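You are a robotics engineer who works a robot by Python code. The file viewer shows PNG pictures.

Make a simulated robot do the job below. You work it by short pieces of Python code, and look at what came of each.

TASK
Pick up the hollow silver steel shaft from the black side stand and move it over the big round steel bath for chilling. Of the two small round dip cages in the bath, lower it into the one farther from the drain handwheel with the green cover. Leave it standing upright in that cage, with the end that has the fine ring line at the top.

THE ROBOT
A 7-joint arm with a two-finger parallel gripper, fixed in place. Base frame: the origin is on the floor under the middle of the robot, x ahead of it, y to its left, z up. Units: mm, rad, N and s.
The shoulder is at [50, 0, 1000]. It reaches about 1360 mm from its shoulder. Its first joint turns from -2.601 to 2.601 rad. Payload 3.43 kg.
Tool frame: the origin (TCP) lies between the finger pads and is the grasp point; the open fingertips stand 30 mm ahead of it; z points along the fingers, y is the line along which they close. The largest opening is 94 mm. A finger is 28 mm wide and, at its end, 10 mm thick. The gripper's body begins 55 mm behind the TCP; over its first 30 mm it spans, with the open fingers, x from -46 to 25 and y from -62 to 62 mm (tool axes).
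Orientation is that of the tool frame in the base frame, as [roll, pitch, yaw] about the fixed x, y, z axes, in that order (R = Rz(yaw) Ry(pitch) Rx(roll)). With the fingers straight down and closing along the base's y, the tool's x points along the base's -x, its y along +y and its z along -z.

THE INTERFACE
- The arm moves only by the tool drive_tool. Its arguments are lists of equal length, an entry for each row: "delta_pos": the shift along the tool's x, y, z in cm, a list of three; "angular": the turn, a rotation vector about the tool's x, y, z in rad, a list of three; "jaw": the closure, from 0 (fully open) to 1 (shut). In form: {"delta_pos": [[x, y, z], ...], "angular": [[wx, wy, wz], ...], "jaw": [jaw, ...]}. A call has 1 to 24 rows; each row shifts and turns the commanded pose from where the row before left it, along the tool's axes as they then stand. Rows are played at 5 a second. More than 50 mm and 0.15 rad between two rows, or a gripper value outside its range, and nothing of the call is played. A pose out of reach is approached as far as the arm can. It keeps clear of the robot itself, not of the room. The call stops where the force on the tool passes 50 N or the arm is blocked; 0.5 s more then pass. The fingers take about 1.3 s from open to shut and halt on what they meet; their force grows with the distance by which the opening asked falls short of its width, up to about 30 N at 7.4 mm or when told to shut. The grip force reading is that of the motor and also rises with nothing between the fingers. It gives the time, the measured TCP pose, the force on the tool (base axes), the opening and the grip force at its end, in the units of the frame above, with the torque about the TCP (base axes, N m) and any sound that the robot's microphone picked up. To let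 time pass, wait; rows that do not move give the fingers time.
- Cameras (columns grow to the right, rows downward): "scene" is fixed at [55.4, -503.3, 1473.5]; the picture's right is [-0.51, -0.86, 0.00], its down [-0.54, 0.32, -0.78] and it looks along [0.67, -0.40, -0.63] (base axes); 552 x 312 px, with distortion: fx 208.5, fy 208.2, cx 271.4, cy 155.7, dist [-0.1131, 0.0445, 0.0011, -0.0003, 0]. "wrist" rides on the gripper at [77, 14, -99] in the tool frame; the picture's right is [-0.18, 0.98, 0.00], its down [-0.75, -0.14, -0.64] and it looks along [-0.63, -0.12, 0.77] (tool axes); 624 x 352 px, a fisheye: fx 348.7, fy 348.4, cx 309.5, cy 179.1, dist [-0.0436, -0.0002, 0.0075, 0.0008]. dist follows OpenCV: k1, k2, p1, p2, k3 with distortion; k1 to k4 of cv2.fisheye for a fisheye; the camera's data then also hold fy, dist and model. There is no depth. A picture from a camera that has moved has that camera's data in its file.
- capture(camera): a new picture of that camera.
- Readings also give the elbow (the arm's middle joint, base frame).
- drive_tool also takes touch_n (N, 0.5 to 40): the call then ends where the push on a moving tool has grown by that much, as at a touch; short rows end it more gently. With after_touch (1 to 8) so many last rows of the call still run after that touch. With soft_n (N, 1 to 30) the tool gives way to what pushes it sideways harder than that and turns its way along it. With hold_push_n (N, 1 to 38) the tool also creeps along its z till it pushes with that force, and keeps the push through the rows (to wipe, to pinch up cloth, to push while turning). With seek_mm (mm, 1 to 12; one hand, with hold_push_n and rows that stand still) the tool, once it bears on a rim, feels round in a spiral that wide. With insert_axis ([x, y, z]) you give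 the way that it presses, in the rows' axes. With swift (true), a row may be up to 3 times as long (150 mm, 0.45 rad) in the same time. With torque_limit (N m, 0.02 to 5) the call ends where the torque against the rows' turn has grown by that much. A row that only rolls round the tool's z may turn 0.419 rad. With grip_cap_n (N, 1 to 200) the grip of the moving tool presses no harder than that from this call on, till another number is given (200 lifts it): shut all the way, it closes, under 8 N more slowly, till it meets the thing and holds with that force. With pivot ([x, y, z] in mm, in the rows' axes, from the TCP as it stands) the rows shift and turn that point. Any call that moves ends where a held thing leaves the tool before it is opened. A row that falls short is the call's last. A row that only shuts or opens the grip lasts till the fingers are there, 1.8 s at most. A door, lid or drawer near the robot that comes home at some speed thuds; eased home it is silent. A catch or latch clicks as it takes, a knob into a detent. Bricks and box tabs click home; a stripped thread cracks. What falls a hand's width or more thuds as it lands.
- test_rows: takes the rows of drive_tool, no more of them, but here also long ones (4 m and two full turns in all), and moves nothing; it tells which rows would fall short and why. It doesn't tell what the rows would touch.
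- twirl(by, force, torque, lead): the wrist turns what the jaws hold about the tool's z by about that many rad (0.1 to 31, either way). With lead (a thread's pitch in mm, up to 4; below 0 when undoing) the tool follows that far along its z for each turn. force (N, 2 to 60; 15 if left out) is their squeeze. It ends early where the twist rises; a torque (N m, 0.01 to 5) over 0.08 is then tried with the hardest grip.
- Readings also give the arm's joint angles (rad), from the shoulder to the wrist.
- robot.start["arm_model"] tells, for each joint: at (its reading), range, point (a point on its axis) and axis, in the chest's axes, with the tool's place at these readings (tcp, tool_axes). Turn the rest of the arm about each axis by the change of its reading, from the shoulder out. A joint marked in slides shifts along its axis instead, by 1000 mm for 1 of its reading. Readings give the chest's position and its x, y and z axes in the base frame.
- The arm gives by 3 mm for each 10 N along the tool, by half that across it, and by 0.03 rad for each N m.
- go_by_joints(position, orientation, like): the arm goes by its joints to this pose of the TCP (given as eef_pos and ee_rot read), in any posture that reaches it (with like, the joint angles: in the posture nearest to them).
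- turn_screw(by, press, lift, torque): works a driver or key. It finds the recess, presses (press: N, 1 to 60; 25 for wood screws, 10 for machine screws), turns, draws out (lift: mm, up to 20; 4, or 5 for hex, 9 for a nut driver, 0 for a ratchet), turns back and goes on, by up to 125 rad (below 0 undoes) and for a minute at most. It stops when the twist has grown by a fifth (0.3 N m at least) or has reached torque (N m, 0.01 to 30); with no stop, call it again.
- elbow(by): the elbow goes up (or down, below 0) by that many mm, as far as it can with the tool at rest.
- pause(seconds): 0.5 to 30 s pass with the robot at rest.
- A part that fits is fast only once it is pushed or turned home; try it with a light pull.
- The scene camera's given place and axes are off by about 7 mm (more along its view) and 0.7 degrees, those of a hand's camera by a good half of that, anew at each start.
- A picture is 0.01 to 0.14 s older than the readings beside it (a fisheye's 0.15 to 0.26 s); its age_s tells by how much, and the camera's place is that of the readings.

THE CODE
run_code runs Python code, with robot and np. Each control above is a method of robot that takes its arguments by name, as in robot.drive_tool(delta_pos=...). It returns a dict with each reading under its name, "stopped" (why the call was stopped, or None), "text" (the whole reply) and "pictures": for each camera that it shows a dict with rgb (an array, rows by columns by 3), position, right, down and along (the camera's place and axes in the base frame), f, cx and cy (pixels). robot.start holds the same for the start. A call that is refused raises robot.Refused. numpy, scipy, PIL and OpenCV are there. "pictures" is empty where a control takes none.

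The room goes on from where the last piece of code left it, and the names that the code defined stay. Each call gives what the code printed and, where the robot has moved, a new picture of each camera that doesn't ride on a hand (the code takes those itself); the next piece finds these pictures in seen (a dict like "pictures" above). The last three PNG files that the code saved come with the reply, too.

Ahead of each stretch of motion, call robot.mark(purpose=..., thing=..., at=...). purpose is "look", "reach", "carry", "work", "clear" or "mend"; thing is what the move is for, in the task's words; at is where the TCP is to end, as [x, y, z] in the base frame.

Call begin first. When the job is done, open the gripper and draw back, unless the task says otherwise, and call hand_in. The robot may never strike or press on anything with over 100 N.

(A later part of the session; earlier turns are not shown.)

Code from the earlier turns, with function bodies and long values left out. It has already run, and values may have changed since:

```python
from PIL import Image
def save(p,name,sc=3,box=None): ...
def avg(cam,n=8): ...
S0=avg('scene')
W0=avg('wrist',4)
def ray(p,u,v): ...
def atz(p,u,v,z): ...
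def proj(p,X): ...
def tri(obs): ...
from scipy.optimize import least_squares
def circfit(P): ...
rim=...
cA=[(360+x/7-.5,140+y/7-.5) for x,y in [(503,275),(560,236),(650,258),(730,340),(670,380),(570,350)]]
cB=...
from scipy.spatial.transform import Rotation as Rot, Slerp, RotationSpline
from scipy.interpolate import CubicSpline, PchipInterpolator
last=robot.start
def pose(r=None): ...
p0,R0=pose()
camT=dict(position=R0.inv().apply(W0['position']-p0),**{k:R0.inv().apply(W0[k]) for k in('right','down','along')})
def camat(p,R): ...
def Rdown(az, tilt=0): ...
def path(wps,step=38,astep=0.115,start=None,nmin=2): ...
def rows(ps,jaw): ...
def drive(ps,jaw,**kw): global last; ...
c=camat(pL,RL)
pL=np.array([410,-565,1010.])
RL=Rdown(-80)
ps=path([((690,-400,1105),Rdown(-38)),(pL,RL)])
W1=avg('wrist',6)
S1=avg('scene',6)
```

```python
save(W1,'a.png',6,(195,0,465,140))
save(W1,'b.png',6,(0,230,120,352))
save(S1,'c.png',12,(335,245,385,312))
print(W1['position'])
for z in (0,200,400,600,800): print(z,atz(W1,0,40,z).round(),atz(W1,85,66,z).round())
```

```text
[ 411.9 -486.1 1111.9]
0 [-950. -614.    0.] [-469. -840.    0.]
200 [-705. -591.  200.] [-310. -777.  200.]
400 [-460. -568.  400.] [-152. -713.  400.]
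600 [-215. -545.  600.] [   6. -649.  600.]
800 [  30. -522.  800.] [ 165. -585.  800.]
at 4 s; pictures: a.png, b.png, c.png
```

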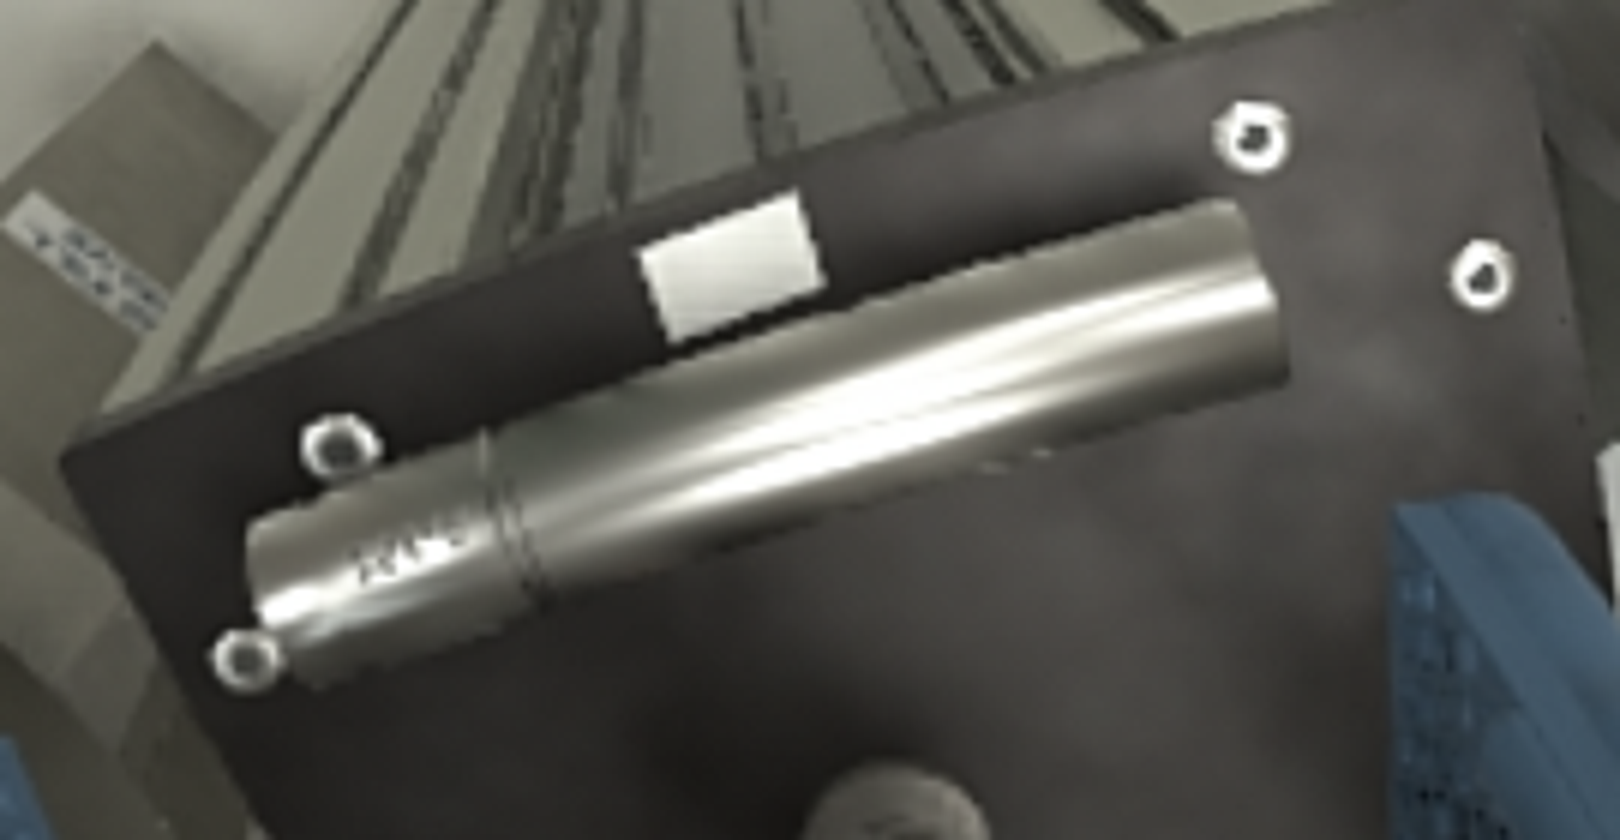

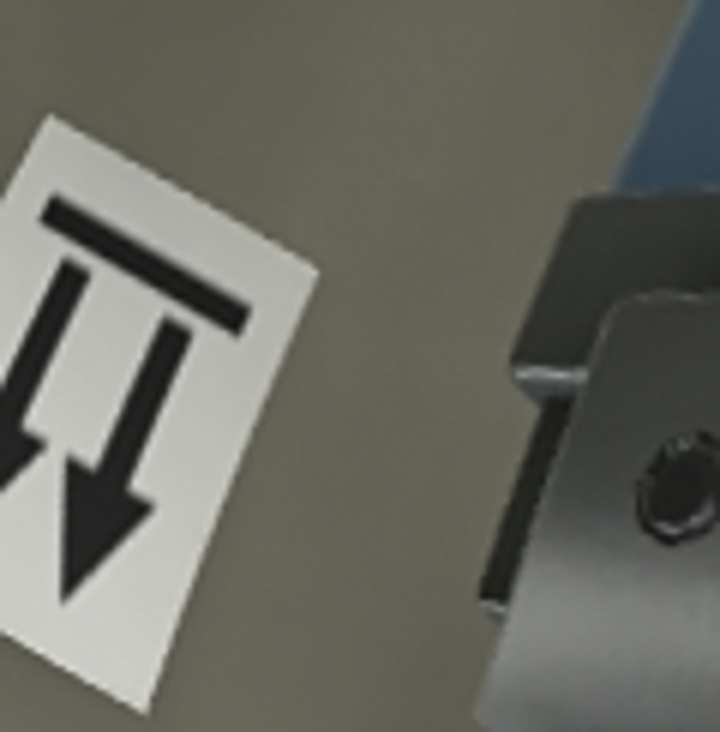

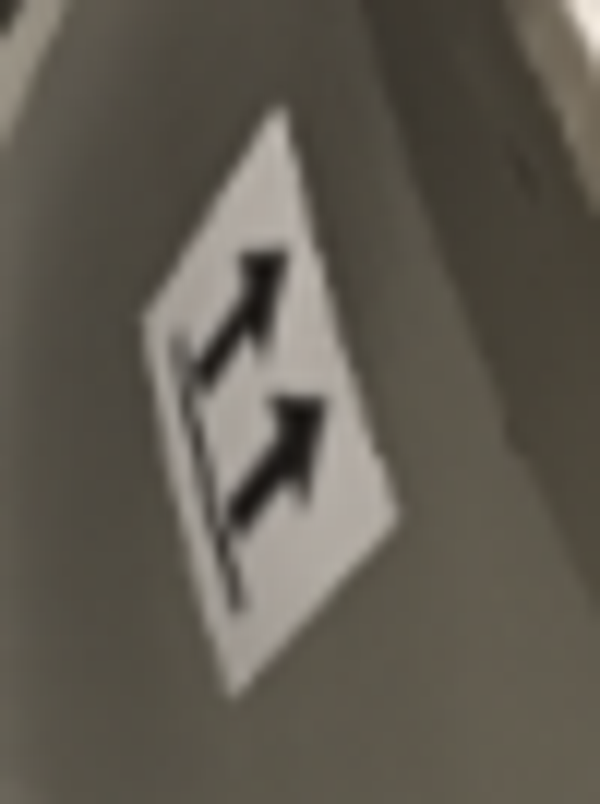

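```python
def px(x,y,sc,x0=0,y0=0): return (x0+x/sc-.5,y0+y/sc-.5)
sa=lambda x,y:px(x,y,12,205,180); wa=lambda x,y:px(x,y,6,195,0)
sl=lambda x,y:px(x,y,12,335,245); wl=lambda x,y:px(x,y,6,0,230)
M={
'bolt1':(sa(288,627),wa(1254,136)),
'bolt2':(sa(297,476),wa(1482,275)),
'bolt3':(sa(747,985),wa(341,449)),
'bolt4':(sa(933,969),wa(246,660)),
'cornR':(sa(860,1185),wa(57,458)),
'tag1':(sa(453,823),wa(797,189)),
'tag2':(sa(535,885),wa(638,251)),
'sleeve':(sa(825,322),px(951,545,2.7)),
'lab1':(sl(140,318),wl(320,271)),
'lab2':(sl(232,701),wl(50,114)),
'lab3':(sl(282,100),wl(148,716)),
'arrow':(sl(288,243),wl(62,607)),
'red':(sa(1140,378),px(718,712,2.7)),
}
PT={}
for k,(a,b) in M.items():
    X,e=tri([(S0,*a),(W1,*b)]);PT[k]=X;print(k,X.round(1),e)
for z in (1050,1075,1100,1125,1150,1175,1200):
    c,r,_=circfit([atz(S0,*uv,z) for uv in rim]);print(z,c.round(),round(r),[round(np.linalg.norm(PT[k][:2]-c)) for k in('lab1','lab2','lab3')])
```

```text
bolt1 [ 517.8 -580.5  730.8] [array([-0.4,  0.5]), array([0.7, 1.9])]
bolt2 [ 567.8 -604.6  733.7] [array([-0.4,  0.7]), array([1.2, 2.4])]
bolt3 [ 341.4 -652.2  723. ] [array([-0.6,  0.8]), array([1. , 2.6])]
bolt4 [ 316.4 -701.7  722.9] [array([-0.6,  1.1]), array([1.3, 2.9])]
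cornR [ 278.2 -653.1  715. ] [array([-0.5,  0.7]), array([0.8, 2.1])]
tag1 [ 432.4 -598.6  723. ] [array([-0.6,  0.7]), array([0.9, 2.7])]
tag2 [ 402.  -611.9  721.5] [array([-0.6,  0.8]), array([0.9, 2.7])]
sleeve [ 458.9 -751.2  842.5] [array([-0.2,  1.3]), array([2.7, 3.5])]
lab1 [ 130.6 -752.5  961.8] [array([-0.5,  1.6]), array([1.8, 3. ])]
lab2 [  73.6 -718.   960.7] [array([-0.7,  1.9]), array([1.7, 3. ])]
lab3 [ 129.5 -754.3 1056.3] [array([-0.3,  1.5]), array([1.7, 2.6])]
arrow [ 113.  -741.2 1046.7] [array([-0.5,  1.8]), array([1.9, 3. ])]
red [ 364.6 -796.2  892.7] [array([-0.2,  1.5]), array([2.7, 3.6])]
1050 [ -179. -1353.] 600 [675, 683, 673]
1075 [ -165. -1303.] 565 [625, 632, 623]
1100 [ -151. -1253.] 530 [574, 580, 572]
1125 [ -137. -1202.] 494 [524, 528, 522]
1150 [ -124. -1152.] 459 [474, 477, 472]
1175 [ -110. -1102.] 423 [424, 426, 422]
1200 [  -96. -1052.] 388 [375, 375, 373]
at 4 s; pictures: none, as the robot has not moved
```

```python
p1,R1=pose()
print(R1.inv().apply(W1['position']-p1),[R1.inv().apply(W1[k]) for k in('right','down','along')])
save(S0,'a.png',20,(400,165,470,230))
save(W1,'b.png',7,(85,110,235,290))
save(W1,'c.png',7,(410,70,590,260))
for z in (735,740,745):
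    e1=[atz(W1,*wa(*q),z) for q in [(247,522),(318,690)]];e2=[atz(W1,*wa(*q),z) for q in [(1236,198),(1290,378)]]
    a=np.mean(e1,0);b=np.mean(e2,0)
    ang=np.arccos(ray(W1,*wa(1236,198))@ray(W1,*wa(1290,378)))
    print(z,a.round(1),b.round(1),np.linalg.norm(a-b),ang*np.linalg.norm(b-W1['position']),np.degrees(np.arctan2(*(b-a)[1::-1])))
```

```text
[  76.029   15.086 -100.367] [array([-0.184,  0.983,  0.   ]), array([-0.754, -0.141, -0.641]), array([-0.63 , -0.118,  0.767])]
735 [ 327.4 -678.6  735. ] [ 520.7 -608.4  735. ] 205.6106402343364 36.715357132039 19.959116850172006
740 [ 328.5 -676.   740. ] [ 519.2 -606.8  740. ] 202.88298515030436 36.228286859658546 19.959116850172038
745 [ 329.6 -673.5  745. ] [ 517.8 -605.2  745. ] 200.15533006627223 35.74121658727808 19.959116850172013
at 4 s; pictures: a.png, b.png, c.png
```

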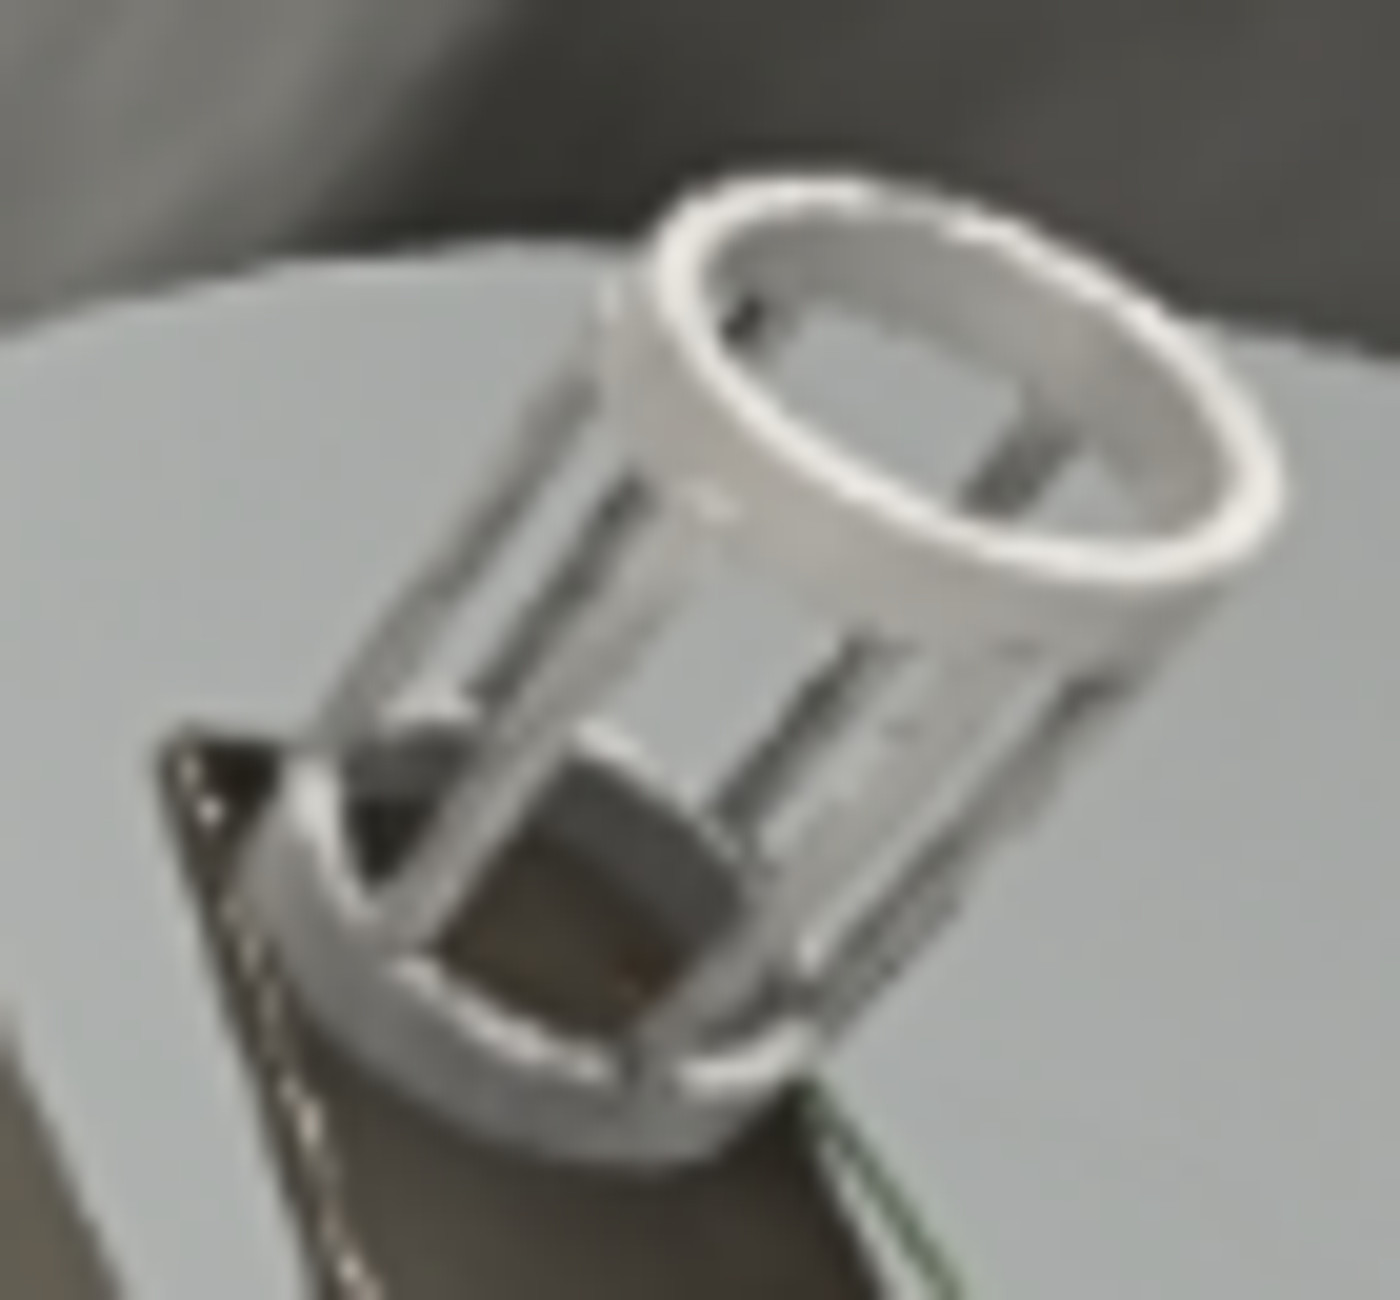

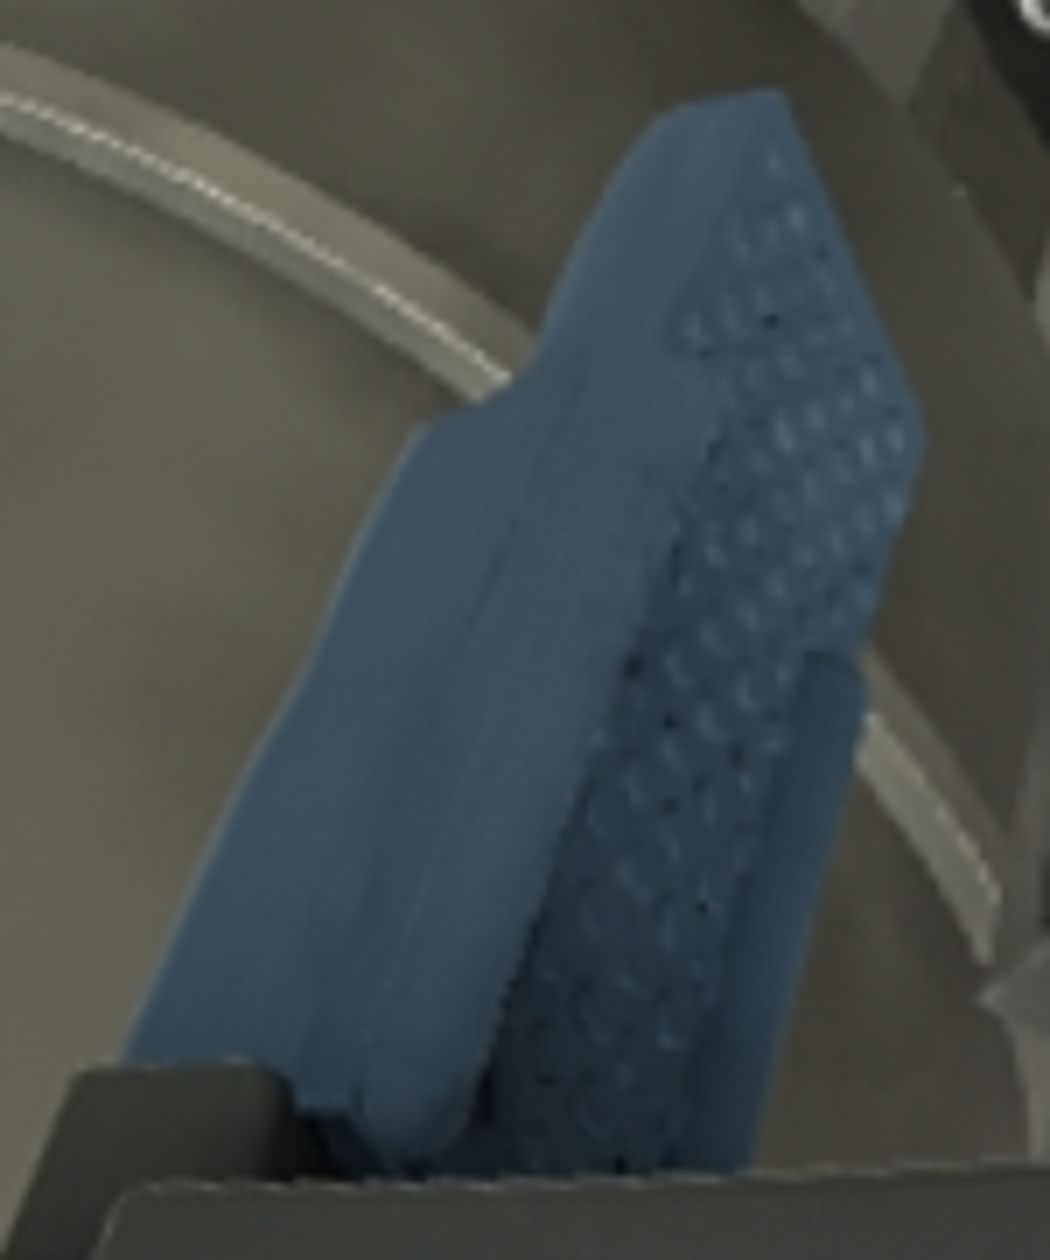

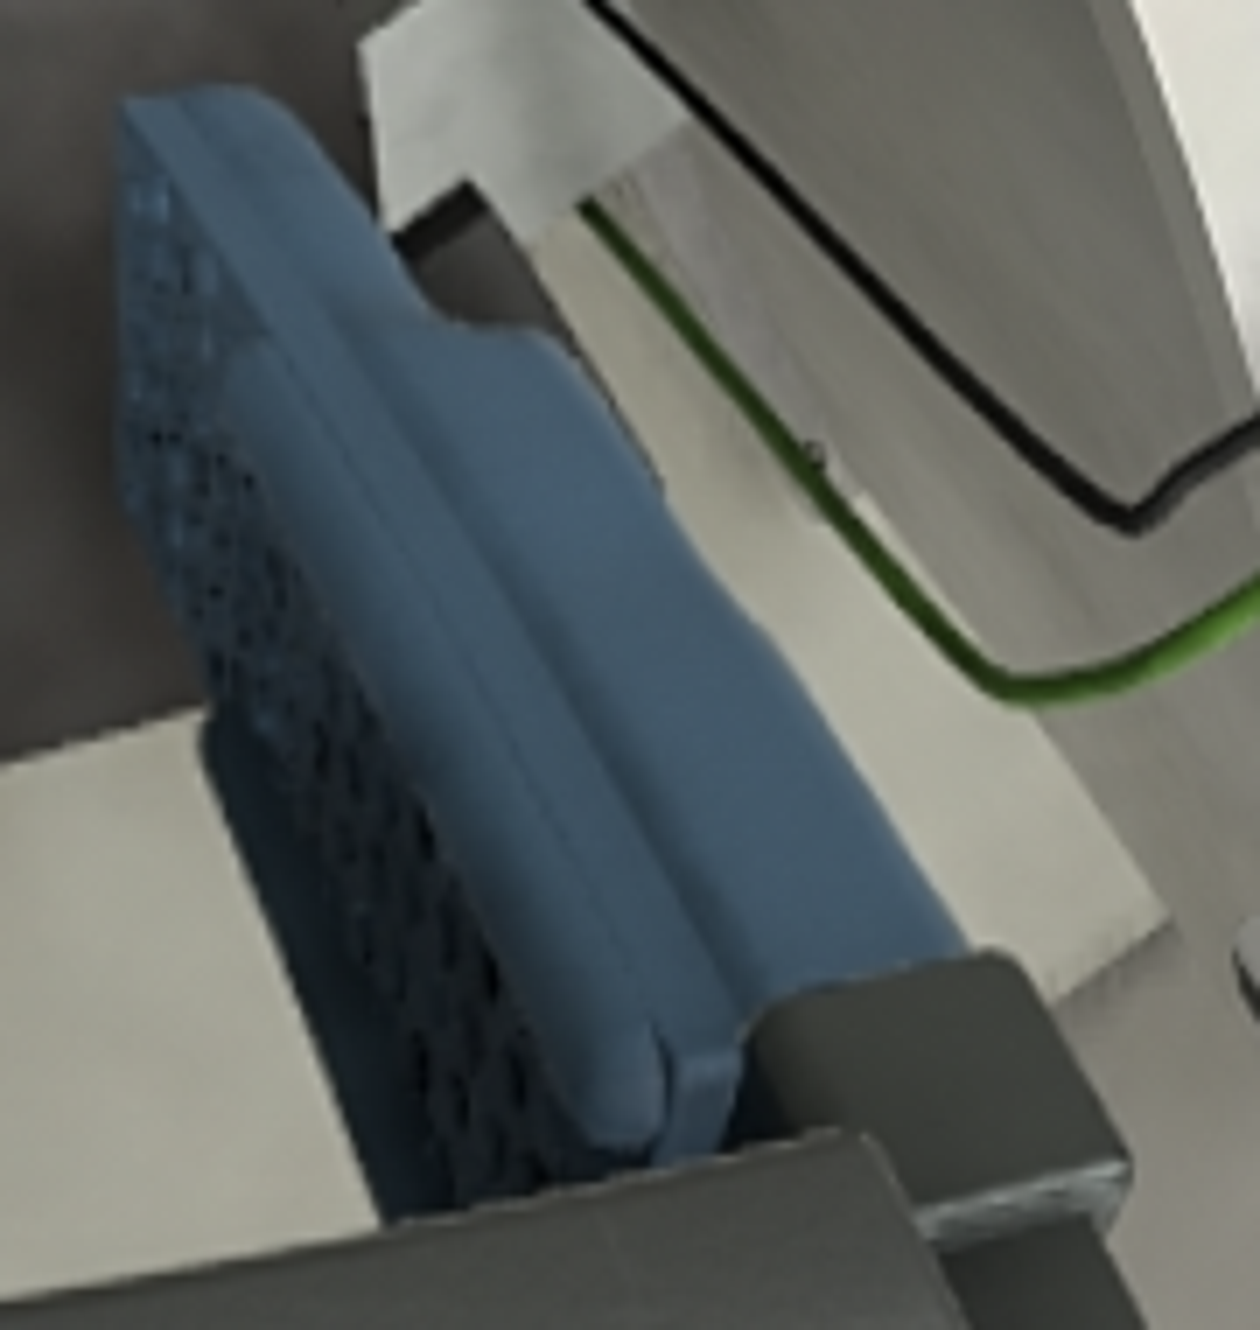

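```python
camT['position']=np.array([76.5,14.2,-99.5])
cT=dict(W0);cT.update(camT)
def aty(u,v,y):
    d=ray(cT,u,v);return cT['position']+d*(y-cT['position'][1])/d[1]
for q in [(785,90),(925,430),(700,365),(850,655),(420,1160)]: print('L',aty(*px(*q,7,85,110),-47).round(1))
for q in [(120,100),(118,490),(240,345),(205,720),(630,1150)]: print('R',aty(*px(*q,7,410,70),47).round(1))
print(proj(cT,[[14,-47,30],[-14,-47,30],[14,47,30],[-14,47,30]]),px(785,90,7,85,110),px(925,430,7,85,110),px(120,100,7,410,70),px(118,490,7,410,70))
ca=lambda x,y:px(x,y,20,400,165)
topA=[ca(*q) for q in [(675,270),(720,205),(820,190),(980,228),(1120,302),(1220,400),(1258,485),(1215,548),(1130,563),(1000,545),(870,490),(760,412),(695,335)]]
botA=[ca(*q) for q in [(312,800),(420,703),(600,738),(810,940),(770,1055),(700,1072),(520,1035),(420,972),(350,900)]]
for z in (1100,1150,1167,1200):
    c,r,e=circfit([atz(S0,*uv,z) for uv in topA])
    best=min((np.linalg.norm(circfit([atz(S0,*uv,zb) for uv in botA])[0]-c),zb) for zb in range(z-150,z))
    print(z,c.round(1),r,e,best,circfit([atz(S0,*uv,best[1]) for uv in botA]))
print('probe',tri([(S0,*sa(1025,675)),(W1,*px(778,430,2.7))]),tri([(S0,*sa(1135,640)),(W1,*px(712,512,2.7))]))
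print('post',atz(S0,*sa(1108,775),722),atz(W1,*px(712,430,2.7),722),atz(W1,*px(685,430,2.7),722),tri([(S0,*sa(1140,535)),(W1,*px(685,648,2.7))]))
```

```text
L [ 14.  -47.   25.4]
L [-13. -47.  25.]
L [ 10.4 -47.    2.1]
L [-12.5 -47.    2.7]
L [  8.4 -47.  -49.3]
R [20.5 47.  13. ]
R [-5.  47.  13.9]
R [17.2 47.  -6.9]
R [-7.5 47.  -4.3]
R [ 14.7  47.  -53.8]
[[199.371 117.096]
 [219.483 166.125]
 [415.397  80.907]
 [416.882 136.244]] (196.64285714285714, 122.35714285714286) (216.64285714285714, 170.92857142857144) (426.64285714285717, 83.78571428571429) (426.35714285714283, 139.5)
1100 [  121.6 -1074.4] 33.16923003606944 0.5229737271435297 (np.float64(0.48721091061474797), 992) (array([  121.821, -1074.027]), np.float64(33.68046359956696), np.float64(0.654560576216177))
1150 [ 112.7 -998. ] 28.728904730040348 0.45296385738318534 (np.float64(0.33912726982454106), 1056) (array([ 112.992, -998.167]), np.float64(29.20372492796777), np.float64(0.5675577166527788))
1167 [ 109.7 -972. ] 27.21919412598855 0.4291605016663951 (np.float64(0.28115042501598725), 1078) (array([ 109.957, -972.091]), np.float64(27.6648460096198), np.float64(0.5376504836889353))
1200 [ 103.8 -921.5] 24.288579423994086 0.3829539876089356 (np.float64(0.44013408328789433), 1121) (array([ 104.026, -921.122]), np.float64(24.657037214638688), np.float64(0.4791954374225682))
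probe (array([ 381.175, -780.179,  725.204]), [array([-0.3,  1. ]), array([1.4, 2.4])]) (array([ 351.093, -796.568,  772.545]), [array([-0.4,  1.5]), array([2.3, 3.6])])
post [ 342.629 -787.451  722.   ] [ 344.575 -777.98   722.   ] [ 330.268 -777.753  722.   ] (array([ 344.921, -786.367,  860.32 ]), [array([ 0.1, -0.5]), array([-0.9, -1.2])])
at 4 s; pictures: none, as the robot has not moved
```

```python
E=np.array([329,-675.,741]);az=20.;u=np.array([np.cos(np.radians(az)),np.sin(np.radians(az)),0]);Z=np.array([0,0,1.])
RG=Rdown(az-180,-45); pG=E+52*u+16*Z
print(RG.as_matrix())
pP=pG+75*Z
ps=path([(pP,RG)])
for p,R in ps:
    w=p-R.apply([0,0,200]);print(p.round(),w.round(),round(np.linalg.norm(w[:2]-[-110,-1102])-424))
t=robot.test_rows(**rows(ps,(0,0.3)))['text'];print(t)
if 'every row' in t:
    robot.mark(purpose='reach',thing='hollow silver steel shaft',at=pG.tolist())
    drive(ps,(0,0.3))
    W2=avg('wrist',6);S2=avg('scene',6);r2=last
    save(W2,'w.png',2.7);save(S2,'s.png',7,(190,150,400,312))
```

```text
[[ 0.664  0.342  0.664]
 [ 0.242 -0.94   0.242]
 [ 0.707  0.    -0.707]]
[ 410. -564. 1012.] [ 410. -563. 1212.] 325
[ 410. -567. 1007.] [ 407. -569. 1207.] 319
[ 408. -571.  998.] [ 401. -581. 1198.] 306
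[ 406. -578.  986.] [ 391. -597. 1184.] 288
[ 403. -584.  973.] [ 381. -612. 1170.] 269
[ 401. -591.  960.] [ 370. -627. 1154.] 251
[ 399. -598.  947.] [ 358. -640. 1139.] 234
[ 396. -604.  935.] [ 346. -652. 1122.] 216
[ 394. -611.  922.] [ 333. -663. 1105.] 200
[ 392. -617.  909.] [ 320. -673. 1087.] 184
[ 390. -624.  897.] [ 307. -682. 1069.] 168
[ 387. -630.  884.] [ 294. -689. 1051.] 154
[ 385. -637.  871.] [ 282. -695. 1032.] 141
[ 383. -644.  858.] [ 269. -700. 1013.] 129
[ 380. -650.  846.] [ 257. -703.  994.] 118
[ 379. -655.  837.] [ 249. -705.  980.] 111
[ 378. -657.  832.] [ 245. -706.  973.] 108
every row is in reach
time: 8.2
eef_pos: [375.2, -658.2, 832.1]
ee_rot: [-3.13, -0.786, 0.342]
contact_force: [0.2, 0.2, -0.3]
moment: [0.03, 0.01, -0.03]
opening: 65.1
grasp_force: 0.1
joint angles: [1.306, 1.534, 0.117, 0.117, 0.784, -1.609, 1.491]
elbow: [217.8, -608.5, 974.7]
joints allow a turn about the tool's z of: [1.396, -4.363]
chest position: [0.7, -0.6, 999.9]
chest axes: [[1.0, 0.0, 0.0], [0.0, 1.0, 0.0], [0.0, 0.0, 1.0]]
at 8 s; pictures: scene, w.png, s.png
```

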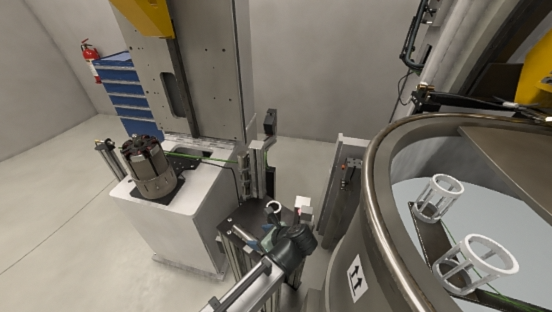

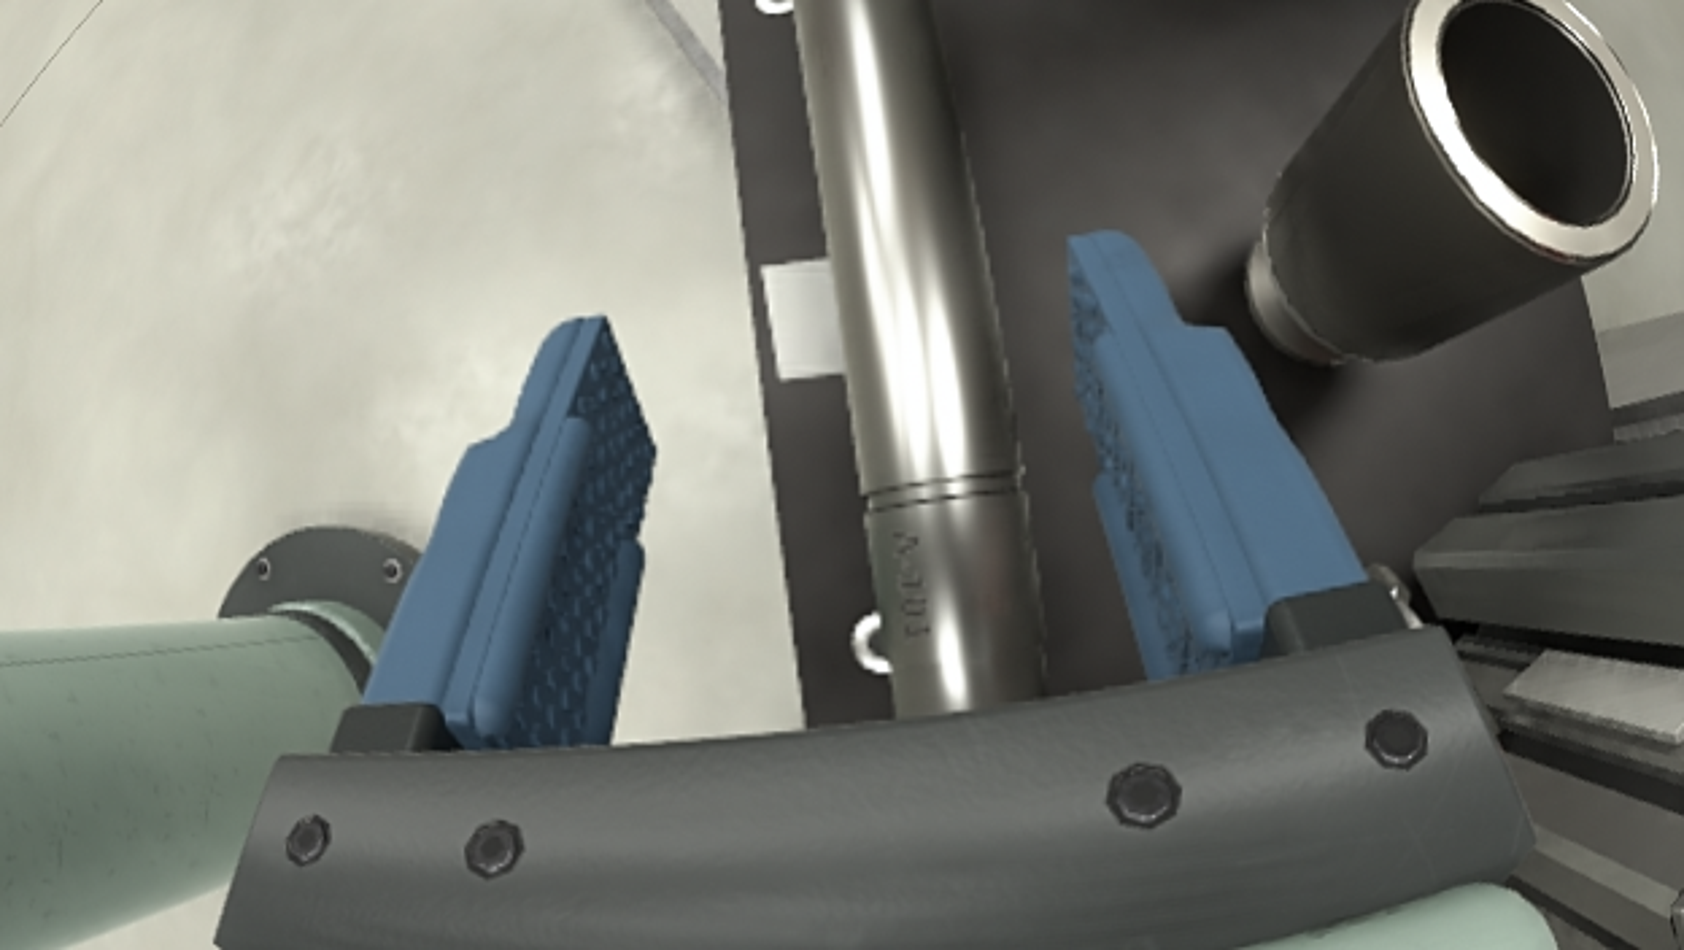

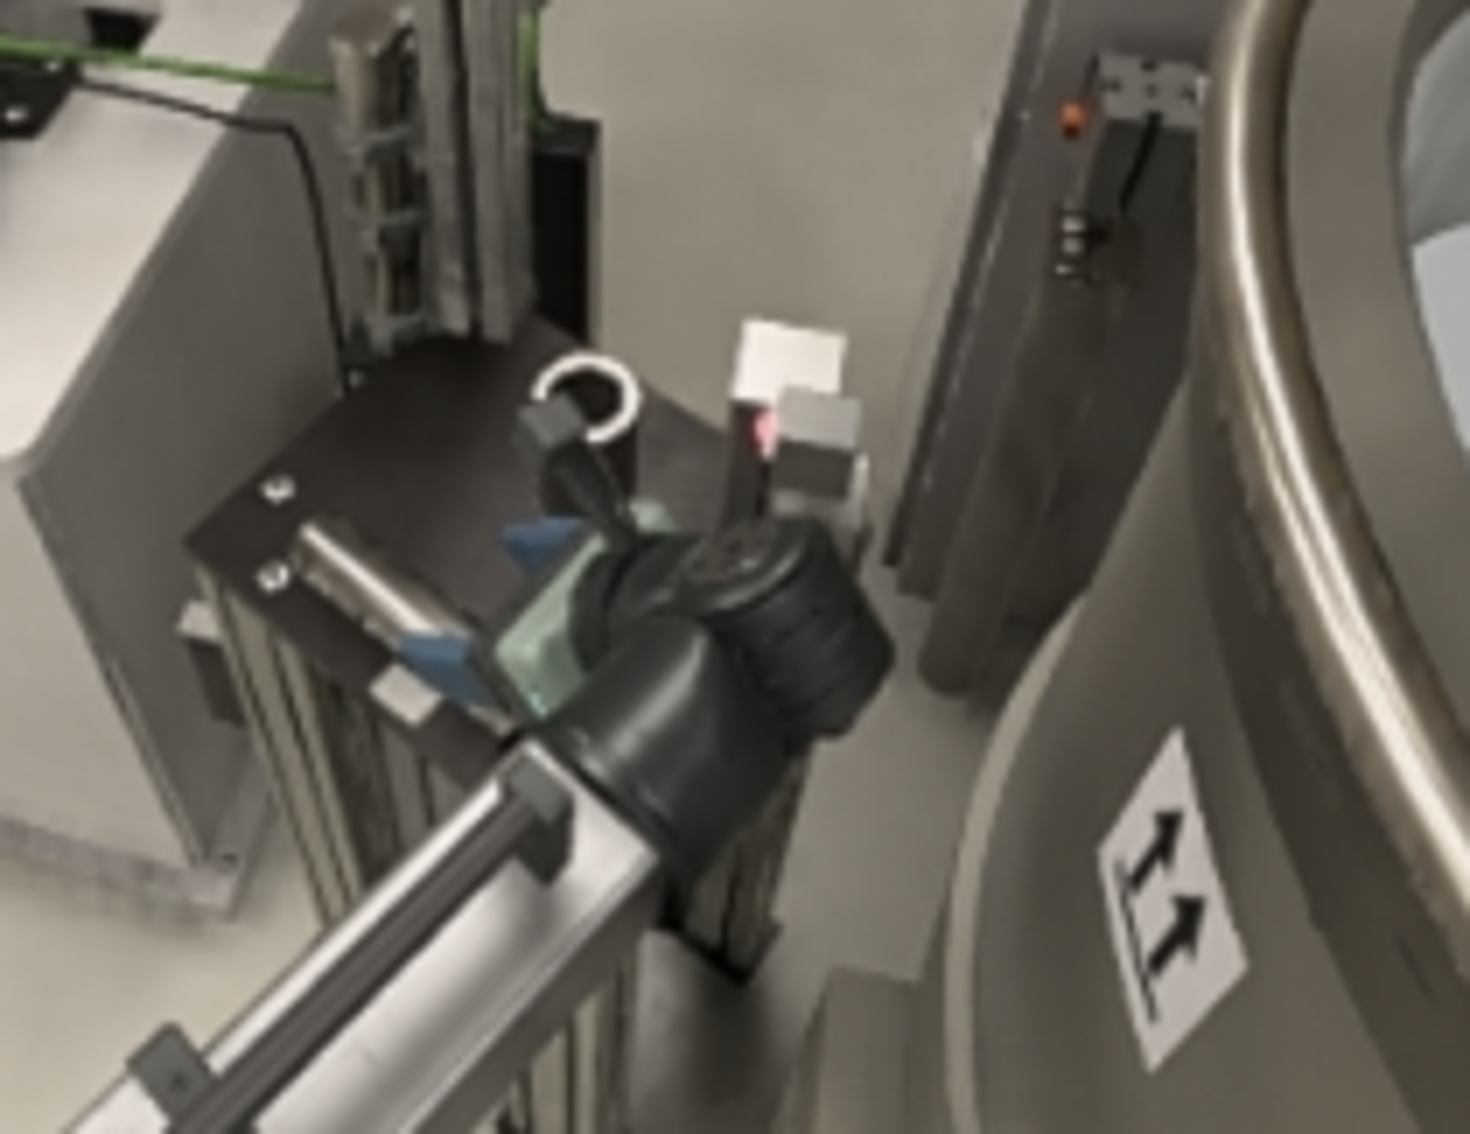

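```python
w2=lambda x,y:px(x,y,2.7)
OBS={k:[('S',a),('W1',b)] for k,(a,b) in M.items() if k!='red'}
OBS['tag1'].append(('W2',w2(761,266)));OBS['tag2'].append(('W2',w2(780,380)))
OBS['bolt3'].append(('W2',w2(884,643)));OBS['sleeve'].append(('W2',w2(1537,112)))
OBS['rotor']=[('S',(134.5,136)),('W0',(97,71))]
CAM={'S':S0,'W0':W0,'W1':W1,'W2':W2}
def corr(p,x):
    B=np.stack([p['right'],p['down'],p['along']],1);c=dict(p)
    c['position']=p['position']+B@x[:3];B2=B@Rot.from_rotvec(x[3:6]).as_matrix()
    c['right'],c['down'],c['along']=B2.T;return c
def BA(extra=None,x_extra=()):
    names=list(OBS);ws=[k for k in CAM if k!='S']
    X0=np.concatenate([tri([(CAM[c],*uv) for c,uv in OBS[k]])[0] for k in names])
    nb=12+6*len(ws)
    def cams(x):
        C={'S':corr(S0,x[:6])}
        for i,k in enumerate(ws): C[k]=corr(CAM[k],x[6:12]+x[12+6*i:18+6*i])
        return C
    def f(x):
        C=cams(x);P=dict(zip(names,x[nb:nb+len(X0)].reshape(-1,3)))
        r=[x[:3]/[4,4,7],x[3:6]/0.008,x[6:9]/2.5,x[9:12]/0.005,x[12:nb]/np.tile([.7]*3+[.003]*3,len(ws))]
        for k in names:
            for c,uv in OBS[k]: r.append((proj(C[c],P[k])[0]-uv)/((0.4 if c=='S' else 0.7)*(4 if k=='rotor' else 2 if k=='sleeve' else 1)))
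        r.append([(P['tag1'][2]-P['tag2'][2])/.3,(P['lab1'][2]-P['lab2'][2])/.5,*((P['lab1']-P['lab3'])[:2]/.5)]+[(P['bolt1'][2]-P[b][2])/.5 for b in('bolt2','bolt3','bolt4')])
        if extra: r.append(extra(C,x[nb+len(X0):],x))
        return np.concatenate(r)
    s=least_squares(f,np.r_[np.zeros(nb),X0,x_extra],x_scale='jac')
    print('cost',s.cost,len(s.fun),s.x[:12])
    return cams(s.x),dict(zip(names,s.x[nb:nb+len(X0)].reshape(-1,3))),s
edges={'W2':[w2(*q) for q in [(797,30),(830,260),(846,375),(862,490),(893,700),(935,10),(985,240),(1010,390),(1028,510),(1046,680)]],
       'W1':[wa(*q) for q in [(250,520),(483,427),(860,299),(1225,198),(325,688),(545,605),(1285,380)]]}
def ex(C,e,x):
    a=np.radians(e[2]);d=np.array([np.cos(a),np.sin(a),0]);o=np.array([378,e[0],e[1]]);r=[]
    for c in edges:
        for uv in edges[c]:
            n=np.cross(ray(C[c],*uv),d);n/=np.linalg.norm(n);r.append((abs((o-C[c]['position'])@n)-e[3])/0.6)
    return r
C,P,s=BA(ex,[-657,741,20,18])
for k in P: print(k,P[k].round(1))
print(s.x[-4:],np.sqrt(np.diag(np.linalg.inv(s.jac.T@s.jac)))[-4:])
zc=s.x[-3]
print(np.mean([atz(C['W1'],*wa(*q),zc) for q in [(247,522),(318,690)]],0),np.mean([atz(C['W1'],*wa(*q),zc) for q in [(1236,198),(1290,378)]],0))
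print('ring',np.mean([atz(C['W2'],*w2(*q),zc) for q in [(863,505),(1025,480)]],0),np.mean([atz(C['W1'],*wa(*q),zc) for q in [(485,427),(540,607)]],0))
for k in('tag1','tag2','bolt3'): print(tri([(CAM[c],*uv) for c,uv in OBS[k][1:]]))
```

```text
cost 10.628147701545801 114 [ 1.624  0.818 -5.536 -0.006  0.009  0.005 -0.606  0.749  2.009 -0.004
  0.002  0.   ]
bolt1 [ 524.  -588.1  706.4]
bolt2 [ 577.6 -614.1  706.4]
bolt3 [ 338.1 -660.5  706.3]
bolt4 [ 312.2 -710.7  706.4]
cornR [ 273.2 -660.2  700. ]
tag1 [ 432.5 -604.8  705.4]
tag2 [ 401.2 -617.8  705.4]
sleeve [ 458.2 -762.4  829.1]
lab1 [ 122.7 -759.4  956.1]
lab2 [  65.2 -723.1  956. ]
lab3 [ 122.7 -759.5 1053.6]
arrow [ 105.7 -746.5 1043.5]
rotor [ 922.2 -384.6 1027.2]
[-668.69   723.713   20.056   19.641] [2.038 3.865 0.273 0.27 ]
[ 325.573 -688.743  723.713] [ 524.463 -616.111  723.713]
ring [ 379.196 -668.3    723.713] [ 375.244 -669.674  723.713]
(array([ 434.246, -602.329,  700.78 ]), [array([1.5, 0.6]), array([-1.3,  2.1])])
(array([ 402.261, -615.686,  700.595]), [array([1.5, 0.5]), array([-1.2,  2.2])])
(array([ 337.041, -659.959,  696.425]), [array([1.2, 0.1]), array([-0.8,  1.9])])
at 8 s; pictures: none, as the robot has not moved
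```

```python
save(W2,'a.png',6,(195,70,455,260))
from PIL import ImageDraw
def over(p,pts,name,sc,box,cam=None,rad=3):
    im=Image.fromarray(p['rgb']).crop(box);im=im.resize((int(im.width*sc),int(im.height*sc)),Image.BICUBIC);d=ImageDraw.Draw(im)
    for col,X in pts:
        for q in proj(cam or p,X):
            x,y=(q[0]+.5-box[0])*sc,(q[1]+.5-box[1])*sc;d.ellipse([x-rad,y-rad,x+rad,y+rad],fill=col)
    im.save(name)
def tips(p,R,o): return p+R.apply([[sx*14,sy*(o/2+t),30] for sx in(-1,1) for sy in(-1,1) for t in(2,10)])
p2,R2=pose(r2)
over(S0,[('red',tips(p0,R0,94))],'b.png',16,(35,80,110,140),C['S'])
over(S2,[('red',tips(p2,R2,65)),('yellow',[C['W2']['position']])],'c.png',16,(225,195,300,265),C['S'])
```

```text
at 8 s; pictures: a.png, b.png, c.png
```

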